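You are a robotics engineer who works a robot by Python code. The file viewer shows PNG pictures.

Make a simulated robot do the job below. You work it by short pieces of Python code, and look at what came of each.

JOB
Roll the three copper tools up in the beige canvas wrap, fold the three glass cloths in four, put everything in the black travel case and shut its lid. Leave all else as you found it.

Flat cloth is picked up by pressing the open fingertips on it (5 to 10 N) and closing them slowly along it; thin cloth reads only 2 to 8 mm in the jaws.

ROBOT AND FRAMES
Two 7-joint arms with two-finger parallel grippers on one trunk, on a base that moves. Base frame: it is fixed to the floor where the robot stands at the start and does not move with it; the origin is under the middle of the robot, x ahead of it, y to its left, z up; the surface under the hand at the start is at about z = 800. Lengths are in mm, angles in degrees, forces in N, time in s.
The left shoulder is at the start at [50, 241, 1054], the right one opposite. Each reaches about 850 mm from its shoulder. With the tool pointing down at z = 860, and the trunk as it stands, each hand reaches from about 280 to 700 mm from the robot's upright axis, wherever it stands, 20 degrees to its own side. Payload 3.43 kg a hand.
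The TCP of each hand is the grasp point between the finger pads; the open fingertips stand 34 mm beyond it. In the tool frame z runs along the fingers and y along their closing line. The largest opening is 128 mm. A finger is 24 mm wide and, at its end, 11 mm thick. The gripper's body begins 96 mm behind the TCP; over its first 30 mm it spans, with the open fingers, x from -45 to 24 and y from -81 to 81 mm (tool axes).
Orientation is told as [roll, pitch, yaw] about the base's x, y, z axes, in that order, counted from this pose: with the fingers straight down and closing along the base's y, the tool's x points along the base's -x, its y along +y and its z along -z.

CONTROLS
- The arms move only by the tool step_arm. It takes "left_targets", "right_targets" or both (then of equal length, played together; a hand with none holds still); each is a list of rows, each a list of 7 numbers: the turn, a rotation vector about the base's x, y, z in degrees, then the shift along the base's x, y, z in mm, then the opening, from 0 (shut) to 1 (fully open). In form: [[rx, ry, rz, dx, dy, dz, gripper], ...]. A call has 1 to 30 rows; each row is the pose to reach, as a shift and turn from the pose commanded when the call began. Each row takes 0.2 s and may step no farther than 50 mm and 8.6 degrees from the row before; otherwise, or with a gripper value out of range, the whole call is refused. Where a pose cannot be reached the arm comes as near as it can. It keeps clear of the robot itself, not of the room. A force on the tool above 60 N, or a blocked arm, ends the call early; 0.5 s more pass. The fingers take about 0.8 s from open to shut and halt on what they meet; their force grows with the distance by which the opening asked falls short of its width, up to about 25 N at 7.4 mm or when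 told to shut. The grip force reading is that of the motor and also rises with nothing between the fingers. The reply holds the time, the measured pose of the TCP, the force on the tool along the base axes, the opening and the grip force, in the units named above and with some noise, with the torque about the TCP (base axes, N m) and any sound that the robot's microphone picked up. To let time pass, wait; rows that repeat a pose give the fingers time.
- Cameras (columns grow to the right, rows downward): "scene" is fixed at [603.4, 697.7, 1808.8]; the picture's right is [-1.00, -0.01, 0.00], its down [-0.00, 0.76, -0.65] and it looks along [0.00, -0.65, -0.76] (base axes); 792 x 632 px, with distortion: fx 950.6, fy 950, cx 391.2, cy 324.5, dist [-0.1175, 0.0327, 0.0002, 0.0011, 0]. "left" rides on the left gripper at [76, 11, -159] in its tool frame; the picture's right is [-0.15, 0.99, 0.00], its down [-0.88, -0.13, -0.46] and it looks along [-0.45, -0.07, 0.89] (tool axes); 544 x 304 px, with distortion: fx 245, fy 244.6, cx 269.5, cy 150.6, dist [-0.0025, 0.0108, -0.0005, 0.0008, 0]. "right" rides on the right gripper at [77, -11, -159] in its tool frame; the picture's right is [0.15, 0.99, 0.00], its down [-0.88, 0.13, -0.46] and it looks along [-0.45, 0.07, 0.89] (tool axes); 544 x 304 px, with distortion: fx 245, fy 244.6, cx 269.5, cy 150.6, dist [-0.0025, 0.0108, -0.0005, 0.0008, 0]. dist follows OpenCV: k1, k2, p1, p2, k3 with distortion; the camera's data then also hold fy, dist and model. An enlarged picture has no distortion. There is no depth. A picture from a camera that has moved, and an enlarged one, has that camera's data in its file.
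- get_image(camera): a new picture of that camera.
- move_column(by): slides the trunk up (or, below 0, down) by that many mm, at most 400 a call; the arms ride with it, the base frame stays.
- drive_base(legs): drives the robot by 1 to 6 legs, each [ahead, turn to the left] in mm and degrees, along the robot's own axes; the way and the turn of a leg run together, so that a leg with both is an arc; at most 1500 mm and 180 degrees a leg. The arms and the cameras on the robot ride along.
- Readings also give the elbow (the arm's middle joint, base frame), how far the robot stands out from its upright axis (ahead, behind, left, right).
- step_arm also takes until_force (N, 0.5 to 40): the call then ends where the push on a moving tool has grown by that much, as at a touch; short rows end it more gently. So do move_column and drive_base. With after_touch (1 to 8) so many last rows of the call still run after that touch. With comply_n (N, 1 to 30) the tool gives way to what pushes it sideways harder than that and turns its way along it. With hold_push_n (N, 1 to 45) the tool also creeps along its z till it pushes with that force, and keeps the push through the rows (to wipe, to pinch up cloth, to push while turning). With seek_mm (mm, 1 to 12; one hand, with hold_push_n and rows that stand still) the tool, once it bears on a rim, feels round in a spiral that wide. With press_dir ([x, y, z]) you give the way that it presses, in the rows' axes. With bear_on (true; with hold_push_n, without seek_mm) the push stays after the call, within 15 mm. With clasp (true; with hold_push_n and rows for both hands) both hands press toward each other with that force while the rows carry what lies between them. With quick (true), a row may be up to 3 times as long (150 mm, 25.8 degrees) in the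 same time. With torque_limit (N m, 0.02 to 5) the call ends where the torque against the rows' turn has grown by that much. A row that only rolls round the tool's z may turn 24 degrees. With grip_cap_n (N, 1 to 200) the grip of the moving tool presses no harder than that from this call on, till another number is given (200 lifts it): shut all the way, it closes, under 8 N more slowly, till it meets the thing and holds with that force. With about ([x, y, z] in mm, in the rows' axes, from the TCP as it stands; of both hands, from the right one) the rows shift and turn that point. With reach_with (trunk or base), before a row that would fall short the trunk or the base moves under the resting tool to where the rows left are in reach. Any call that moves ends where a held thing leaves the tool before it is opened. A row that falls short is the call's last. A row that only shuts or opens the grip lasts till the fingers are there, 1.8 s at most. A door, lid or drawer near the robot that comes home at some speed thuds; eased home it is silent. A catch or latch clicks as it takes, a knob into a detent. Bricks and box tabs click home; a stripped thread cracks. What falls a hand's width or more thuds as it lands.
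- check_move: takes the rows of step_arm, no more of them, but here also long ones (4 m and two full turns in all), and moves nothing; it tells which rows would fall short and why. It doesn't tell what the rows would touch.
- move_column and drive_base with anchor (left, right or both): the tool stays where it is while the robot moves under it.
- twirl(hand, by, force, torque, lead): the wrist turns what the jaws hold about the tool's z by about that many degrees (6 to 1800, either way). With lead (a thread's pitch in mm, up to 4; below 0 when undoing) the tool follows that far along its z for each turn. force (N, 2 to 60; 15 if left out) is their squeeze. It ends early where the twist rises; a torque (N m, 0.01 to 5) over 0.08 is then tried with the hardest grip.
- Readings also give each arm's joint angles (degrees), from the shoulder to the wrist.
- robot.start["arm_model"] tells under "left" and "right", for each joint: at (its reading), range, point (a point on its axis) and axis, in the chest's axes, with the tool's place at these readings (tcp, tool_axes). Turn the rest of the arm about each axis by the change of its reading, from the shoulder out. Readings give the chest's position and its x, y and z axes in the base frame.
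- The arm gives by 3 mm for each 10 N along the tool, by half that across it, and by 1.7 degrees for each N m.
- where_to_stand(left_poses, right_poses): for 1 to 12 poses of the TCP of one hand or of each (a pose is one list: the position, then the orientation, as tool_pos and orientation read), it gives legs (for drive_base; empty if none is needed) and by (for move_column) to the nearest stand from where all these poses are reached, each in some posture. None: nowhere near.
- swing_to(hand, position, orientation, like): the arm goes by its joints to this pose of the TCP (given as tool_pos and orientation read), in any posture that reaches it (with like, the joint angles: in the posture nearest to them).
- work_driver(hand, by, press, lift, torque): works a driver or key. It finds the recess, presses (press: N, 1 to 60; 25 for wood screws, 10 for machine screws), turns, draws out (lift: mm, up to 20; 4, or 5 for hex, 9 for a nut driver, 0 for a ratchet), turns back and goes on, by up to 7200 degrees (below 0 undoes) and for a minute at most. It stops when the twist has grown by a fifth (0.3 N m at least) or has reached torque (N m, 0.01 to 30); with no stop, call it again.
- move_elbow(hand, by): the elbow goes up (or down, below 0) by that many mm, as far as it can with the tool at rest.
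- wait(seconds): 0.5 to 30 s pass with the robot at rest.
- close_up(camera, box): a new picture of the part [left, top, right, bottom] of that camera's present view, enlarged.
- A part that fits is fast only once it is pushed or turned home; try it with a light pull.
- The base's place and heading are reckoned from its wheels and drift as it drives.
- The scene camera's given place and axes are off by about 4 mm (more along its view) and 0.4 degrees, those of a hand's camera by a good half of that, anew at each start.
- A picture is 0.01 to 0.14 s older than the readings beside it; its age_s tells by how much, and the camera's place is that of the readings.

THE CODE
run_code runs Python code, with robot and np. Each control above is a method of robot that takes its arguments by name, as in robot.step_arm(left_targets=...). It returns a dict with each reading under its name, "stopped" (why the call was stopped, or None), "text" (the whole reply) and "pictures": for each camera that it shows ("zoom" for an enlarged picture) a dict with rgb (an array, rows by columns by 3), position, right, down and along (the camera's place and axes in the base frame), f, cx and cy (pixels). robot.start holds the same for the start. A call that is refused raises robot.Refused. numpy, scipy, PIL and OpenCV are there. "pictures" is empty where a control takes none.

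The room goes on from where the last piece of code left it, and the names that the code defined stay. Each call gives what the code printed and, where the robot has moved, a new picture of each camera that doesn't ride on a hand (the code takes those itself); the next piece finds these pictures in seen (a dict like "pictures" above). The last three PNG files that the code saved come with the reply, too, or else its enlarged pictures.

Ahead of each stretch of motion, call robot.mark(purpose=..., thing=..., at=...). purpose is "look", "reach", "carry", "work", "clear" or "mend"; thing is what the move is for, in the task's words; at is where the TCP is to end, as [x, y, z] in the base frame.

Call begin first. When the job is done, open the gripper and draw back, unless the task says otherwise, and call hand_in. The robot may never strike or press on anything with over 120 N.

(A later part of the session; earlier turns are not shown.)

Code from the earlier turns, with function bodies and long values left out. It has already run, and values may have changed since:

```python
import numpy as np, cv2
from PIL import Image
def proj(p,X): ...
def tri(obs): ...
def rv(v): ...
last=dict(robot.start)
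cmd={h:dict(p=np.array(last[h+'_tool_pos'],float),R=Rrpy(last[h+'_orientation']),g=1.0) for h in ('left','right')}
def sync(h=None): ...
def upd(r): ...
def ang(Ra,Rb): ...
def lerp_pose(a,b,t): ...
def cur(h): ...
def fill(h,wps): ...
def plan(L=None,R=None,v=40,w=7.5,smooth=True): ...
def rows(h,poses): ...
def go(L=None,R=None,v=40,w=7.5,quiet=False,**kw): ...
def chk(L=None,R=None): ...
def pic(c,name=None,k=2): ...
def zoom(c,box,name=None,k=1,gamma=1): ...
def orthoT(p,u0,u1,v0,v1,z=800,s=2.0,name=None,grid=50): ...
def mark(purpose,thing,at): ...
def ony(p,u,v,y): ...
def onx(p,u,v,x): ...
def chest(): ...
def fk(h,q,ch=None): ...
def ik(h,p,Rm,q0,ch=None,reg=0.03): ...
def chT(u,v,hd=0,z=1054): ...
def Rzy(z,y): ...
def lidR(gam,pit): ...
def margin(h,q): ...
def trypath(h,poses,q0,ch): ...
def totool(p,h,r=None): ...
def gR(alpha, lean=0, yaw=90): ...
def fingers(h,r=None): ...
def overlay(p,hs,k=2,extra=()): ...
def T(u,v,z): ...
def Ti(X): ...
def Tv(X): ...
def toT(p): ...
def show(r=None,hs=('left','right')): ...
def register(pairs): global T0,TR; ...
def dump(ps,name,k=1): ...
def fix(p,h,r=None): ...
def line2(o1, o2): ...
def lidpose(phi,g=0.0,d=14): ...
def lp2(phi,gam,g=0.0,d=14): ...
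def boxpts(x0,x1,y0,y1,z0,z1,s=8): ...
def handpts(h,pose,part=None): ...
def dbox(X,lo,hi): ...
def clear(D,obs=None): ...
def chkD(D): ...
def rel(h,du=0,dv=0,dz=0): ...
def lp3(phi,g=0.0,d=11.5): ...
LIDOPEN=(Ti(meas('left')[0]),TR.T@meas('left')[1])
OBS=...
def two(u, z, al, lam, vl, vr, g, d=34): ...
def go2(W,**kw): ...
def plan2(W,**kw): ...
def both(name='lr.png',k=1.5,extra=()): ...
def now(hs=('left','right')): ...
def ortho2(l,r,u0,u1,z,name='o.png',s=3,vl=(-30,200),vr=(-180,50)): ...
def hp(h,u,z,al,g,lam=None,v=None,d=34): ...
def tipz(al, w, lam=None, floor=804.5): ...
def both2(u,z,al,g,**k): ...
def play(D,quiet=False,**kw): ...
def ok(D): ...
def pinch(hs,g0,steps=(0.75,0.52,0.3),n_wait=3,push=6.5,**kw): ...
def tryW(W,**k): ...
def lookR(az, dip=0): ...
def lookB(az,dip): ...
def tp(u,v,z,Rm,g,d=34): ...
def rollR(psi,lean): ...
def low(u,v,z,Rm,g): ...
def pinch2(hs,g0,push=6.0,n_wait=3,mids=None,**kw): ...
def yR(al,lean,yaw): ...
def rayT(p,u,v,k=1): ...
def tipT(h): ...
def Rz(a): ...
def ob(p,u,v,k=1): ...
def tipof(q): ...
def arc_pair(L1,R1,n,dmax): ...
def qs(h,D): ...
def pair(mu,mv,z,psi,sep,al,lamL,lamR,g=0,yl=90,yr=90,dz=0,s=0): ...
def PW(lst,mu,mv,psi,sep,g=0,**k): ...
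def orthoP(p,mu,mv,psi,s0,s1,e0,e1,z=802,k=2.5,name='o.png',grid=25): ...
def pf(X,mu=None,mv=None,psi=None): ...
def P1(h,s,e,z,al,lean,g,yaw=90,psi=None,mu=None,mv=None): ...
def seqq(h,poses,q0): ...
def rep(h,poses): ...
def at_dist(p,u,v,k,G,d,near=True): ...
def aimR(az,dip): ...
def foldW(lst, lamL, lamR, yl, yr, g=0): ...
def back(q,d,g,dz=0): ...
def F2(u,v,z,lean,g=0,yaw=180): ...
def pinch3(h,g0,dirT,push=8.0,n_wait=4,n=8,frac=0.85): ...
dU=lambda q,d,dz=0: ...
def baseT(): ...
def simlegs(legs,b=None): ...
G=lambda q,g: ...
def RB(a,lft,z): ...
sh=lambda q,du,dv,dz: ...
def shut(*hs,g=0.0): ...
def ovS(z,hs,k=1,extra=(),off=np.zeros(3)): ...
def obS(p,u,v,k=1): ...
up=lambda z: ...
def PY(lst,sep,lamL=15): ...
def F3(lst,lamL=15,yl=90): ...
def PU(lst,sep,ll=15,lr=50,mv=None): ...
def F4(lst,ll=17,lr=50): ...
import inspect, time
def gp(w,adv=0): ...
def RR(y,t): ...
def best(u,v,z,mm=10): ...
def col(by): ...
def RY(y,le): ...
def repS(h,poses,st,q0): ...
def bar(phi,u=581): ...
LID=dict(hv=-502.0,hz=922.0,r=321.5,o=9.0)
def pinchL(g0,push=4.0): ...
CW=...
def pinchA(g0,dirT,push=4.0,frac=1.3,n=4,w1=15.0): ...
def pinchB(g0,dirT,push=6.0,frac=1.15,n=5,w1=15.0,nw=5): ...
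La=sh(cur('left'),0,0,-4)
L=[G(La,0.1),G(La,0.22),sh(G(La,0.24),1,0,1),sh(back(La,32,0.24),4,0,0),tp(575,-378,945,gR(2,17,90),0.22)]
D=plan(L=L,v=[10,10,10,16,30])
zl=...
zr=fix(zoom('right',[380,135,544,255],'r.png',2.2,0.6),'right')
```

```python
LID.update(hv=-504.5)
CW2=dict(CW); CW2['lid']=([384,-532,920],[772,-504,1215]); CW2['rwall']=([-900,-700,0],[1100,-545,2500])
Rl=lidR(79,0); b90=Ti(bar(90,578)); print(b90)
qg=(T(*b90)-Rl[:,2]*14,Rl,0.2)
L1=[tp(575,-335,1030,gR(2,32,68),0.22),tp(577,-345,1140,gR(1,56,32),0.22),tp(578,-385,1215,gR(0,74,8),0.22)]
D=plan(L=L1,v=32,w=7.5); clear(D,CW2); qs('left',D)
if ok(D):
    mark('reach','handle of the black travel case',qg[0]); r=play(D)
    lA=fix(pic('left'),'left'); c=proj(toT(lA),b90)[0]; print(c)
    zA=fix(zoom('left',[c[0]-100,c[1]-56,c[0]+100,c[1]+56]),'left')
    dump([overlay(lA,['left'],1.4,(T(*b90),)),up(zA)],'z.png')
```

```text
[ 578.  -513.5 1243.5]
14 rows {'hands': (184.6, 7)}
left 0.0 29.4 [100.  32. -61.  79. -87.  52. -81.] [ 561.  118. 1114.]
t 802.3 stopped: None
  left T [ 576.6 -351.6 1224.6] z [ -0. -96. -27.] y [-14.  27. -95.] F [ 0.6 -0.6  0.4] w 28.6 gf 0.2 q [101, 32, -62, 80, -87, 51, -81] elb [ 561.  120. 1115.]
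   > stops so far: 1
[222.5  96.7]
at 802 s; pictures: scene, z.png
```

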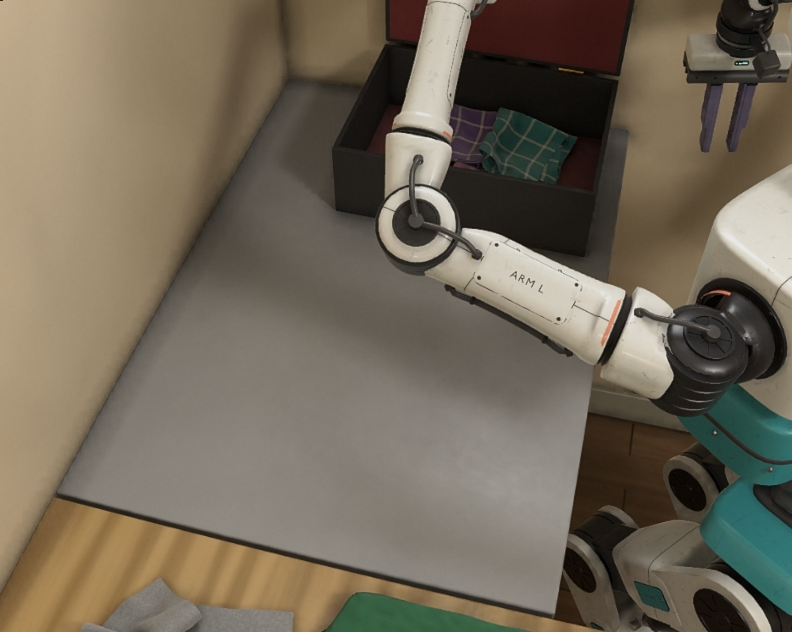

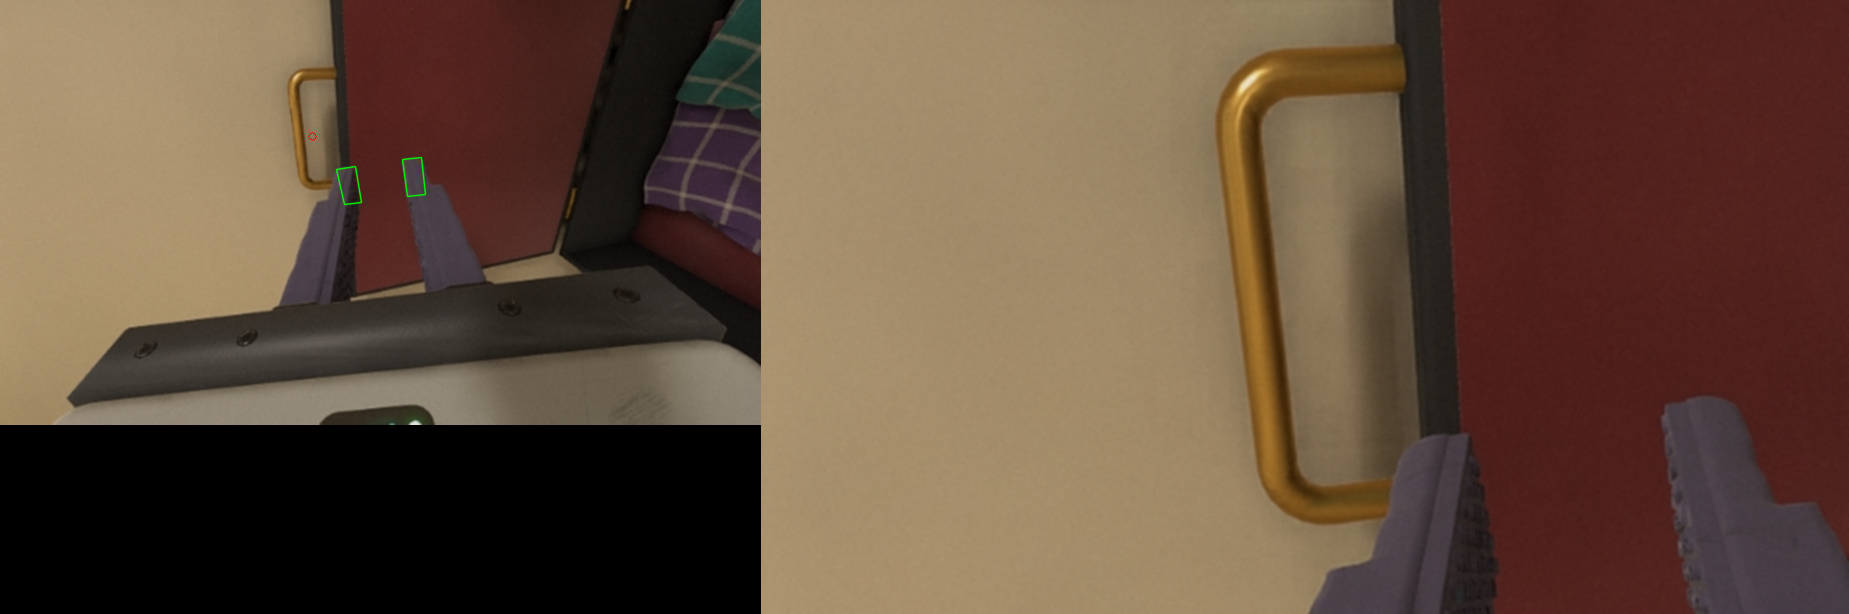

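```python
A1,A2=(474,74),(524,505)
for v in (-505,-515,-525,-535):
    P=[]
    for a in (A1,A2):
        o,rd=rayT(zA,*a,2); P.append(o+rd*(v-o[1])/rd[1])
    print(v,P[0].round(1),P[1].round(1),np.linalg.norm(P[0]-P[1]).round(1))
qp=tp(578,-462,1264,Rl,0.2)
D=plan(L=[qp],v=24); clear(D,CW2)
if ok(D):
    r=play(D)
    lB=fix(pic('left'),'left'); zB=fix(zoom('left',[150,15,390,150]),'left')
    Image.fromarray(up(zB)).save('z.png')
```

```text
-505 [ 524.9 -505.  1254.6] [ 622.5 -505.  1254.3] 97.6
-515 [ 525.8 -515.  1254.2] [ 626.6 -515.  1253.8] 100.8
-525 [ 526.7 -525.  1253.7] [ 630.6 -525.  1253.3] 104.0
-535 [ 527.5 -535.  1253.2] [ 634.6 -535.  1252.8] 107.1
4 rows {'hands': (179.2, 3), 'lf-lid': (53.1, 3)}
t 803.9 stopped: None
  left T [ 576.4 -428.4 1270.4] z [ -0. -98. -19.] y [  0.  19. -98.] F [ 0.1 -1.2  2.4] w 25.6 gf 0.0 q [105, 17, -60, 58, -87, 47, -97] elb [ 529.   44. 1141.]
   > stops so far: 1
at 804 s; pictures: scene, z.png
```

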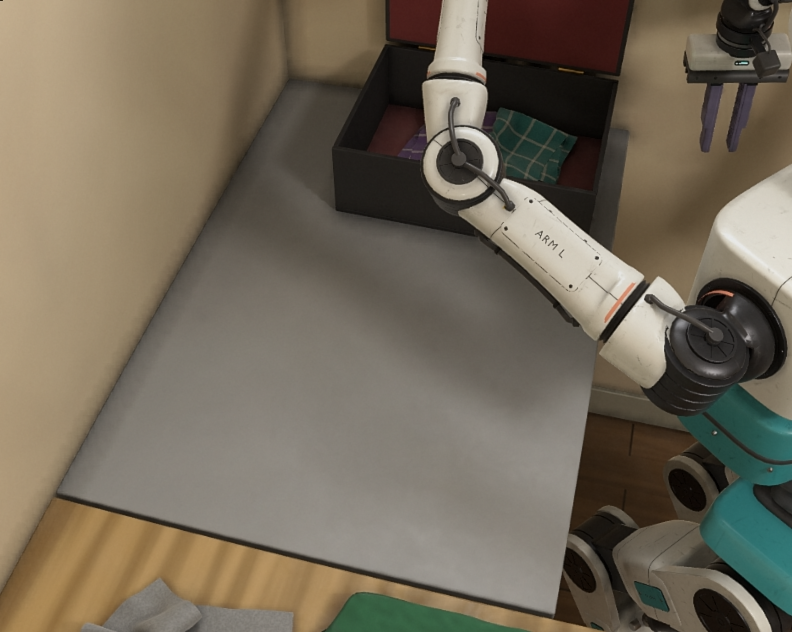

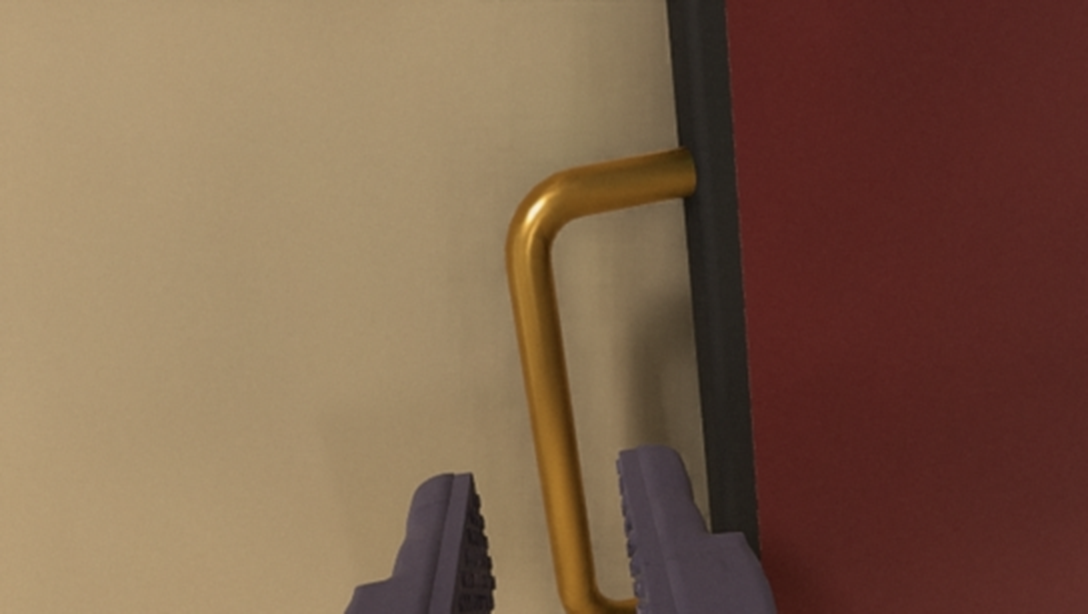

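```python
for n,a,b in (('near corner',(474,74),(524,197)),('far corner',(524,505),(582,612)),('foot',(642,68),(690,172))):
    print(n,tri([ob(zA,*a,2),ob(zB,*b,2)]))
zC=fix(zoom('left',[230,40,530,280],'z.png',2.2,0.8),'left')
print(LIDOPEN[0])
```

```text
near corner (array([ 524.1, -500.4, 1254.8]), [0.5, 0.5])
far corner (array([ 628.7, -522.8, 1252.6]), [1.3, 1.3])
foot (array([ 524.9, -504.9, 1219.1]), [0.0, 0.0])
[ 574.3 -510.5 1253.7]
at 804 s; pictures: z.png
```

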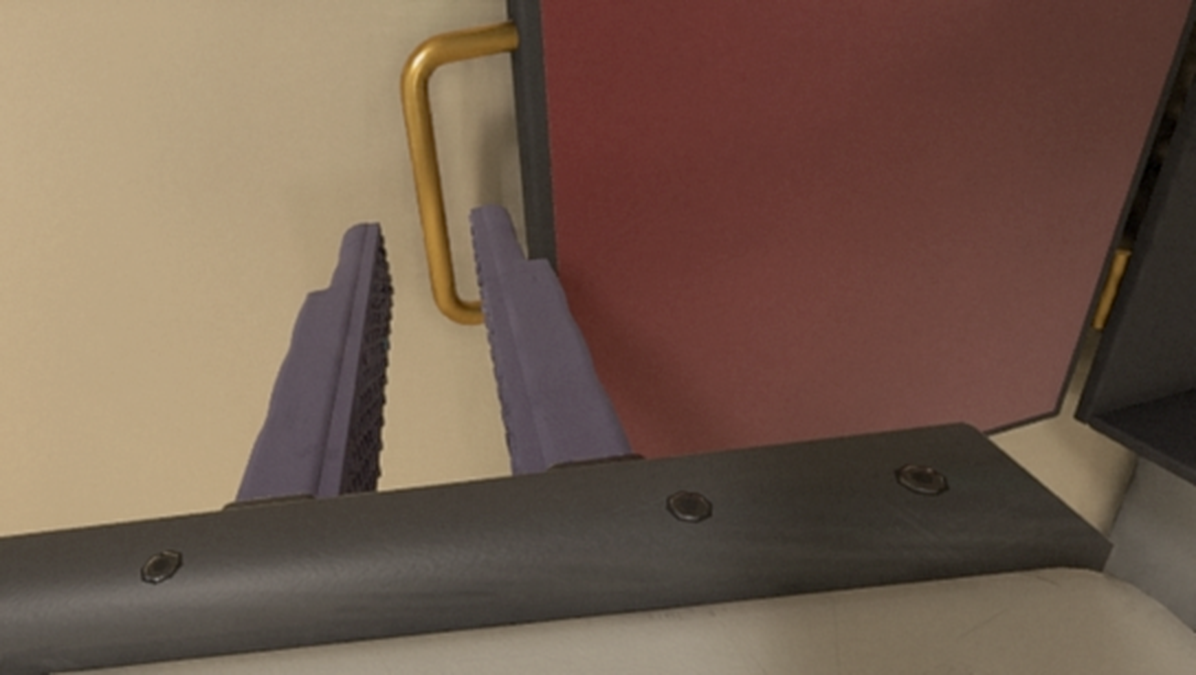

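```python
LID.update(hv=-509.0,hz=925.0,r=327.5,o=6.0)
def lp(phi,g=0.0,d=17):
    Rm=lidR(75+4*phi/90,0); return (bar(phi,577)-Rm[:,2]*d,Rm,g)
print(tipof(lp(90)),Ti(bar(90,577)),Ti(bar(0,577)))
DL=[lp(p) for p in (89,87,84,80,75,70,65,60,55,50,45,40,35,30,25,20,16,12,9,6.5,4.5,3)]
qs('left',{'left':[lp(90)]+DL}); clear({'left':DL},{'table':OBS['table'],'shirts':OBS['shirts'],'front':CW['front']})
D=plan(L=[back(lp(90,0.2),22,0.2),lp(90,0.2)],v=[16,8])
if ok(D):
    r=play(D)
    zC=zoom('left',[190,50,370,190],'z.png',2,0.8)
```

```text
[ 577.  -531.7 1249.3] [ 577.  -515.  1252.5] [ 577.  -181.5  931. ]
left 0.0 23.2 [  55.   78.  -60.  120.  -67.   17. -122.] [ 510.  355. 1016.]
22 rows {'hands': (177.9, 1), 'lf-front': (20.8, 21)}
t 805.8 stopped: None
  left T [ 575.  -498.2 1256. ] z [ -0. -98. -19.] y [  0.  19. -98.] F [ 1.6 -2.7  1.7] w 25.6 gf 0.0 q [106, 1, -58, 35, -84, 45, -111] elb [ 481.  -24. 1151.]
   > stops so far: 1
at 806 s; pictures: scene, z.png
```

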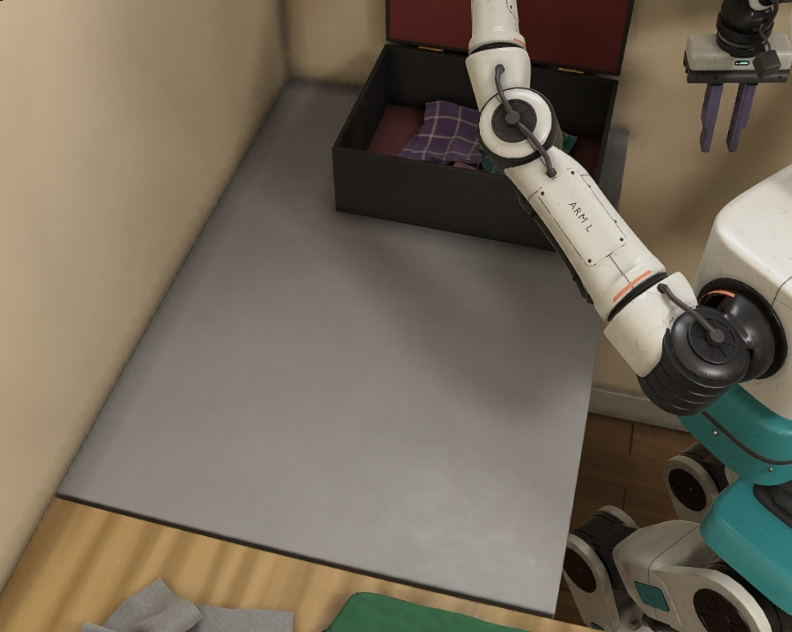

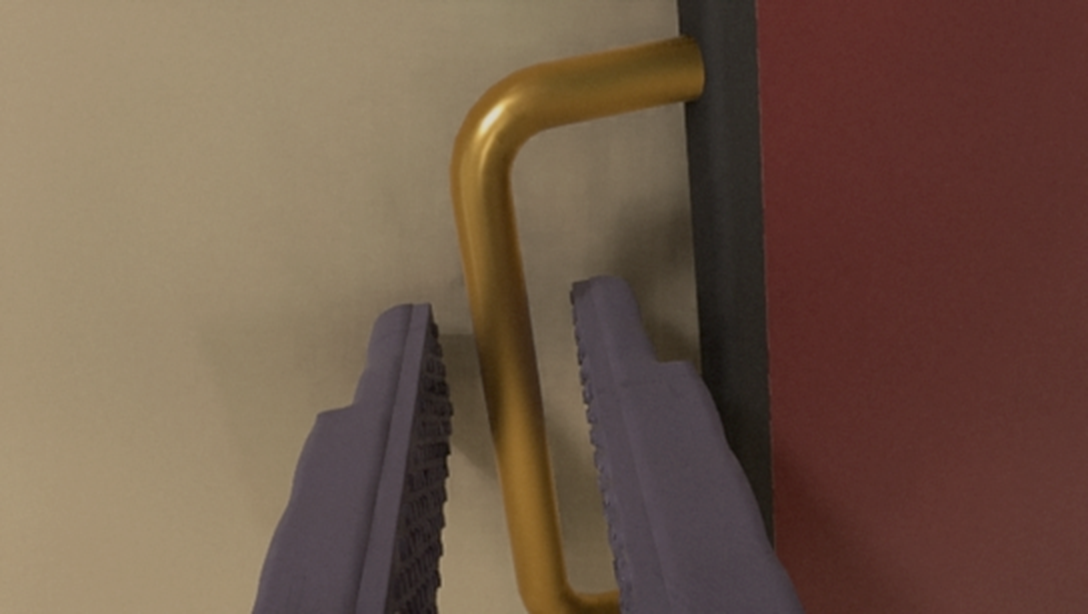

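```python
def lp(phi,g=0.0,d=17):
    Rm=lidR(66+13*max(phi,0)/90,0); return (bar(phi,577)-Rm[:,2]*d,Rm,g)
r=upd(robot.step_arm(left_targets=[[0,0,0,0,0,0,0.0]],grip_cap_n=8)); cmd['left']['g']=0.0; show(r,('left',))
if 5<last['left_gripper_width']<13:
    D={'left':[lp(p) for p in (89,87,84,80,75.5,71,66.5,62,57.5,53,48.5,45)]}
    mark('work','lid of the black travel case',lp(0)[0])
    if ok(D):
        r=play(D); zC=zoom('left',[190,50,370,190],'z.png',2,0.8)
```

```text
t 808.0 stopped: None
  left T [ 575.3 -499.1 1254.6] z [ -0. -98. -20.] y [ -1.  20. -98.] F [-0.5 -1.7 -1.6] w 9.9 gf 10.3 q [106, 1, -58, 34, -84, 46, -111] elb [ 480.  -24. 1151.]
   > stops so far: 1
t 810.9 stopped: None
  left T [ 577.  -265.3 1165.7] z [  0. -95. -30.] y [ -1.  30. -95.] F [ 4.1 -6.8  2.2] w 9.9 gf 10.5 q [92, 50, -58, 101, -85, 50, -86] elb [ 568.  214. 1074.]
   > stops so far: 1
at 811 s; pictures: scene, z.png
```

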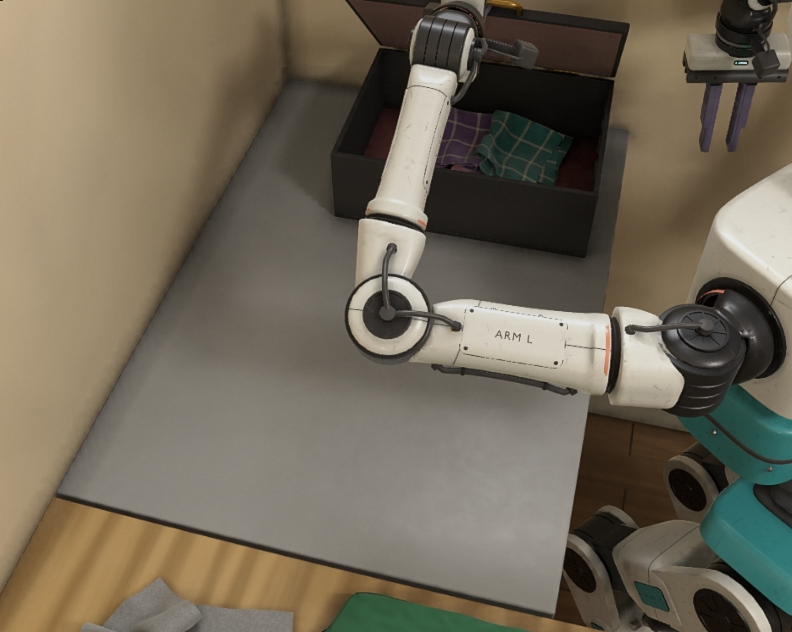

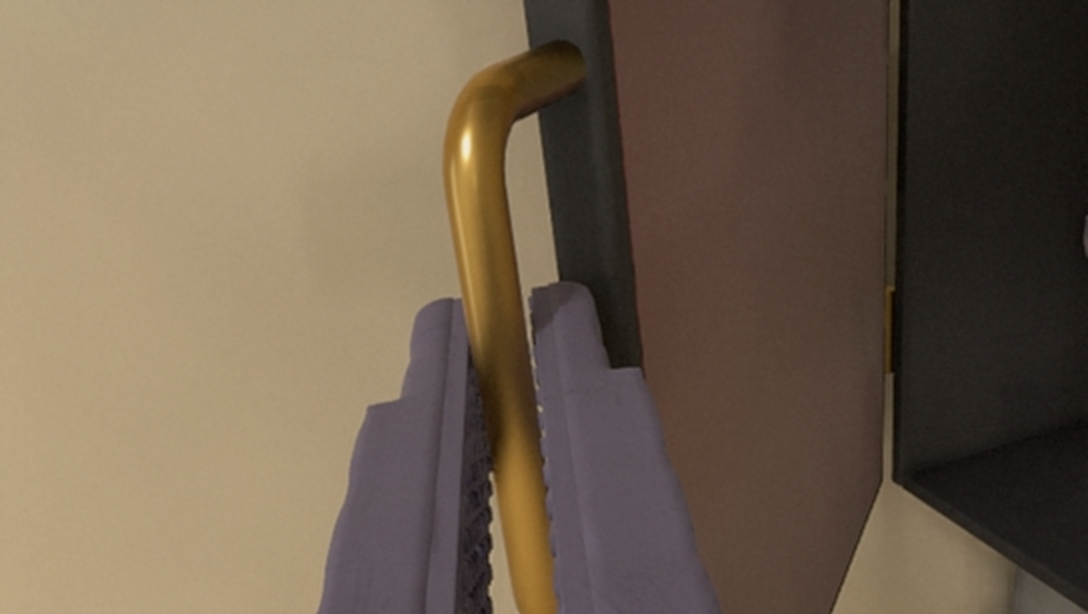

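```python
def case_corners():
    z1=zoom('scene',[315,195,365,235]); z2=zoom('scene',[560,235,610,275]); return z1,z2
z1,z2=case_corners(); 
LID.update(hv=-506.5)
D={'left':[lp(p) for p in (41.5,37.5,33,28.5,24,20,16,12.5,9.5,7,5,3.5)]}
if ok(D):
    r=play(D); zC=zoom('left',[190,50,370,190]); zs=zoom('scene',[310,20,650,280]); dump([up(zC),zs['rgb']],'z.png')
```

```text
t 814.1 stopped: None
  left T [ 574.7 -163.4  958.6] z [  0. -92. -39.] y [ -0.  39. -92.] F [-1.2  0.9  2.1] w 9.9 gf 9.9 q [66, 76, -63, 121, -80, 29, -105] elb [ 517.  347. 1025.]
   > stops so far: 1
at 814 s; pictures: scene, z.png
```

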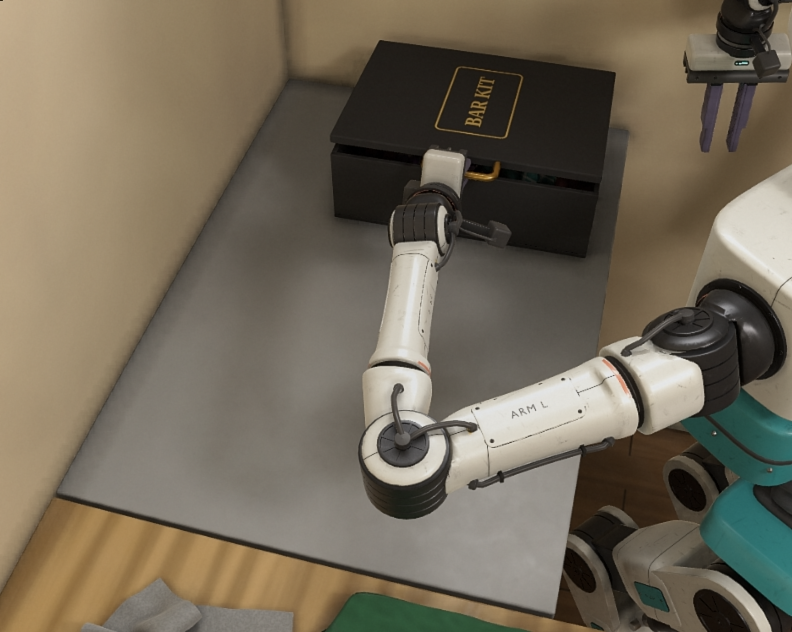

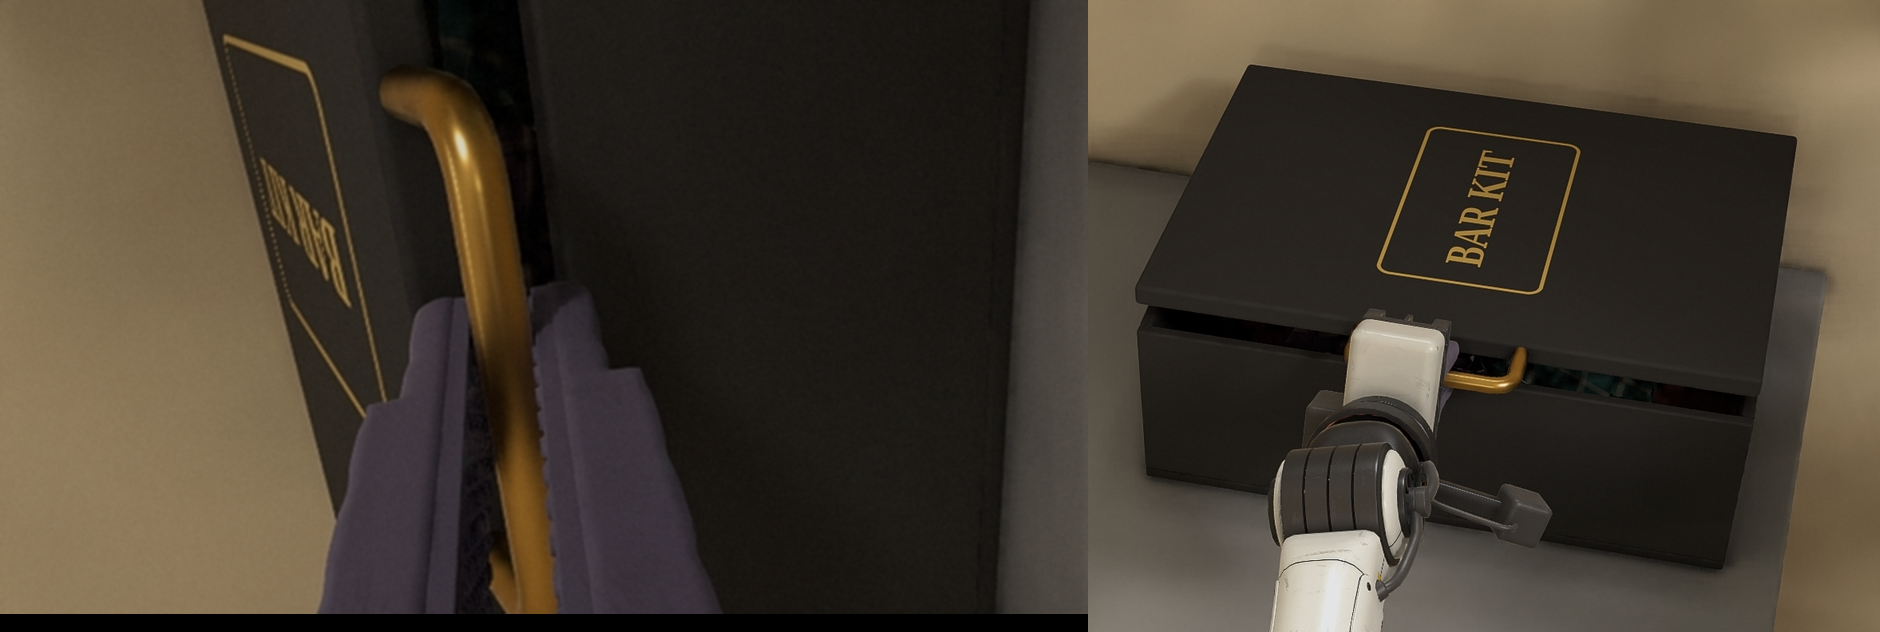

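```python
D={'left':[lp(p) for p in (2.7,1.9,1.2,0.6,0.1,-0.3,-0.7,-1.1)]}
r=play(D,until_force=15,grip_cap_n=200)
zC=zoom('left',[190,50,370,190]); zs=zoom('scene',[310,20,650,280]); dump([(255*(up(zC)/255.)**0.6).astype(np.uint8),(255*(zs['rgb']/255.)**0.6).astype(np.uint8)],'z.png')
```

```text
! left off by 7.4 [-2.3  0.9  7. ] 1.1 deg
t 816.2 stopped: None
  left T [ 574.7 -162.5  938.6] z [  0. -92. -39.] y [  0.  39. -92.] F [-1.8  2.8  8.6] w 9.7 gf 24.8 q [63, 77, -64, 121, -80, 26, -107] elb [ 515.  349. 1021.]
   > heard: click
   > stops so far: 1
at 816 s; pictures: scene, z.png
```

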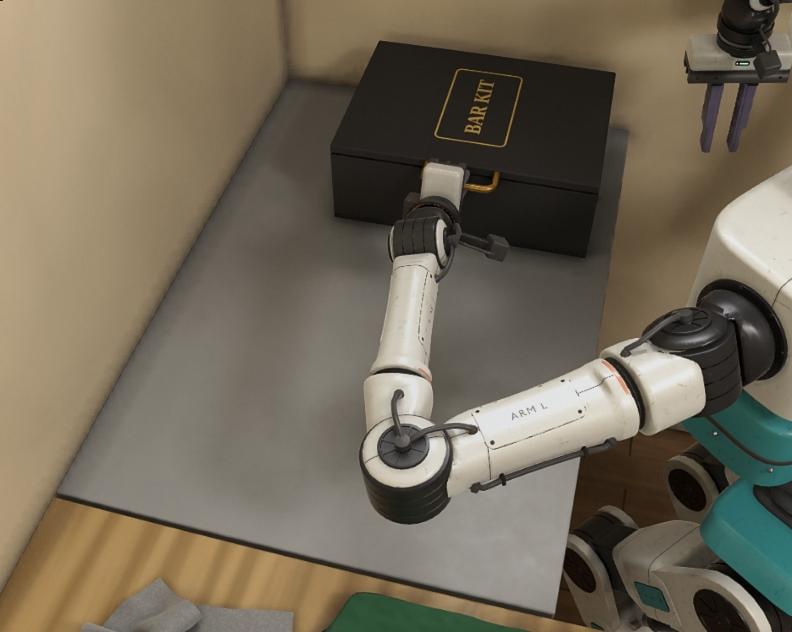

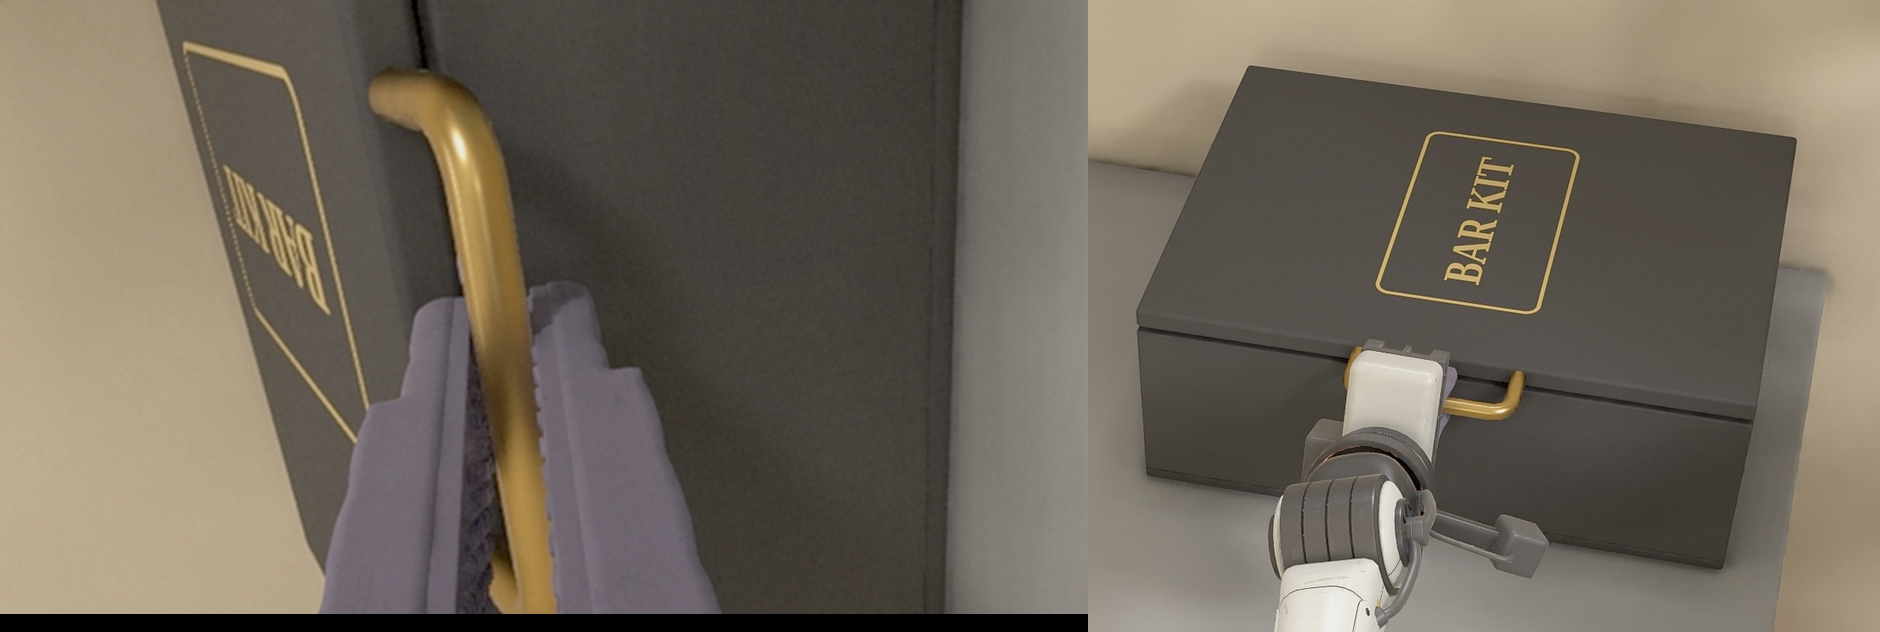

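```python
sync('left'); La=cur('left'); La=(La[0],La[1],0.0)
L=[G(La,0.12),G(La,0.22),G(La,0.22),back(La,35,0.24),sh(back(La,110,0.35),-15,0,25)]
D=plan(L=L,v=[10,10,10,18,28]); clear(D,{'case':([384,-503,700],[772,-210,938]),'table':OBS['table'],'shirts':OBS['shirts']}); qs('left',D)
if ok(D):
    mark('clear','black travel case',L[-1][0]); r=play(D); time.sleep(2)
    s1=pic('scene'); s0=robot.start['pictures']['scene']
    dump([s0['rgb'],s1['rgb']],'o.png')
    zs=zoom('scene',[310,20,650,280],'z.png',1.4,0.65)
```

```text
9 rows {'hands': (305.7, 6), 'lf-case': (10.0, 0)}
left 0.0 15.7 [  68.  100.  -60.  128.  -47.   33. -130.] [ 435.  430. 1077.]
   ! left off by 7.4 [ 0.6 -0.9 -7.3] 1.3 deg
t 820.5 stopped: None
  left T [559.9 -62.  999.1] z [ -0. -91. -41.] y [ -0.  41. -91.] F [-0.7 -1.9  0.7] w 44.7 gf 0.0 q [65, 100, -59, 128, -47, 34, -129] elb [ 438.  428. 1078.]
   > stops so far: 1
at 820 s; pictures: scene, o.png, z.png
```

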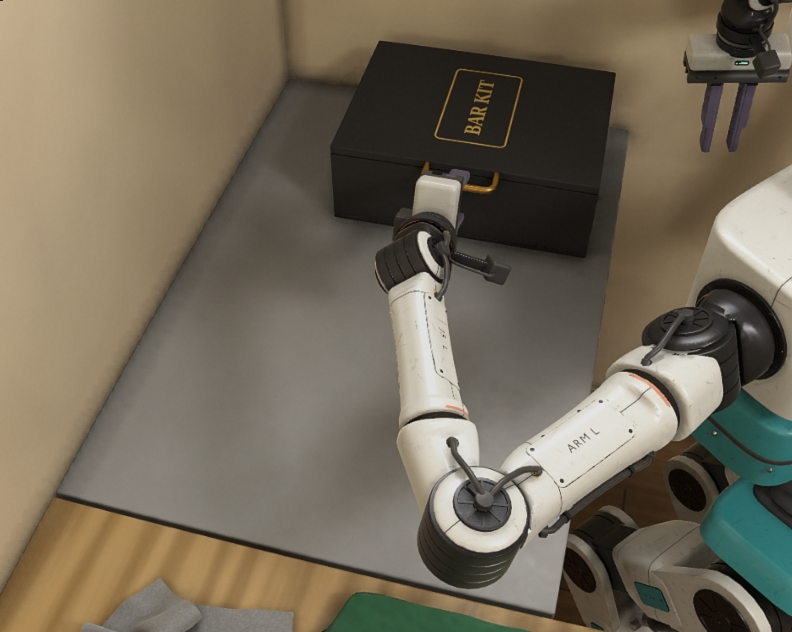

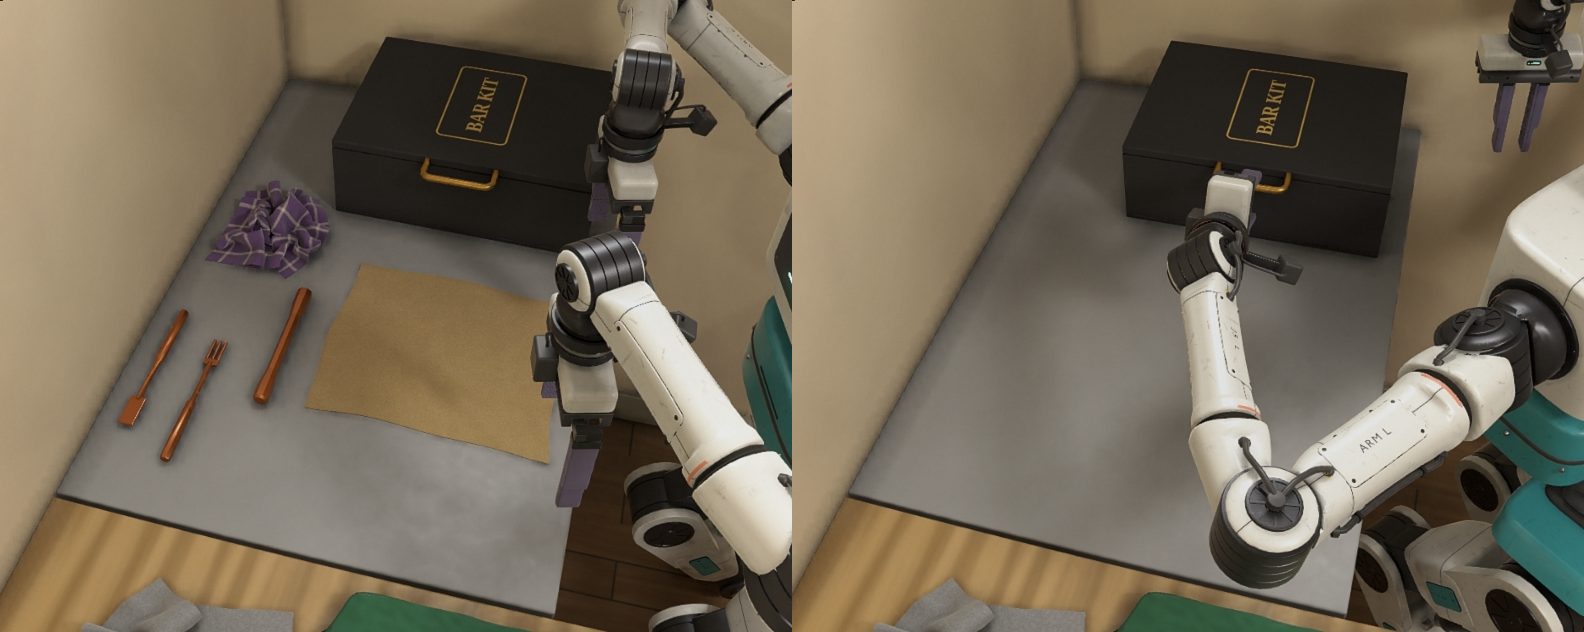

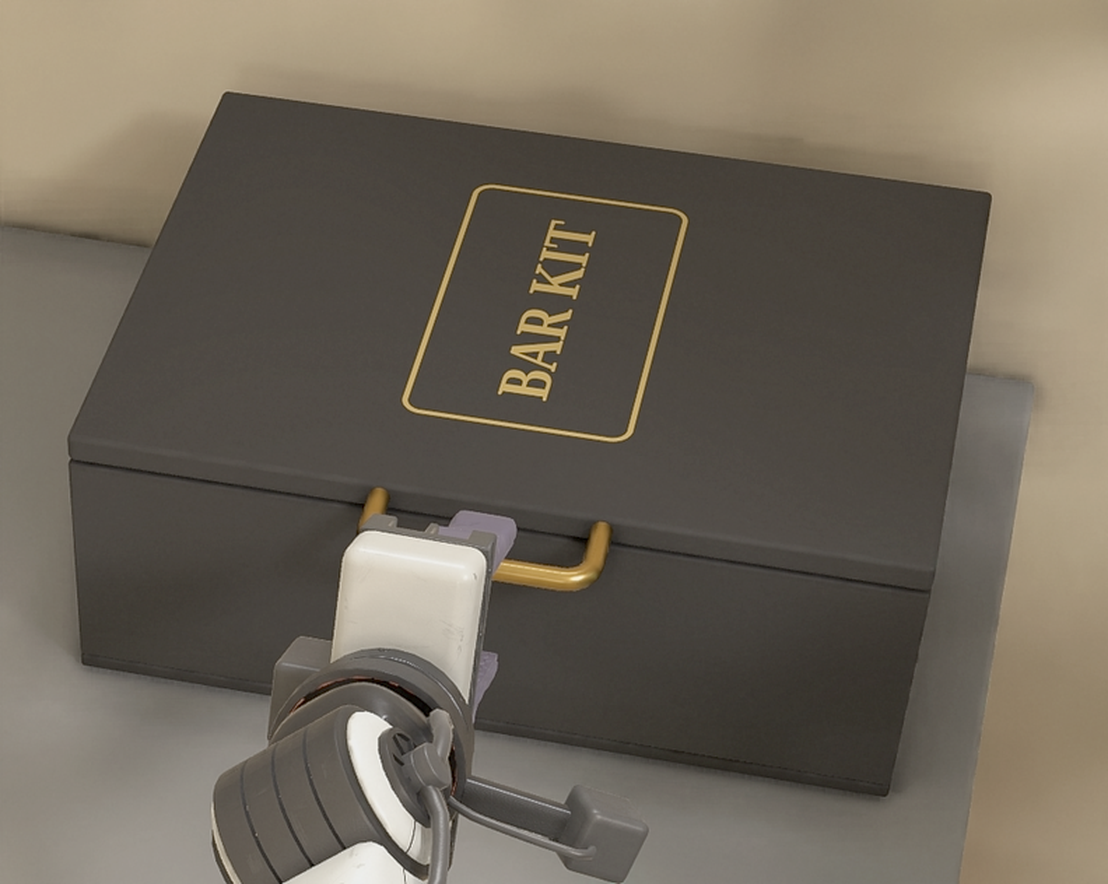

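Request:
hand_in()

```text
Handed in.
```

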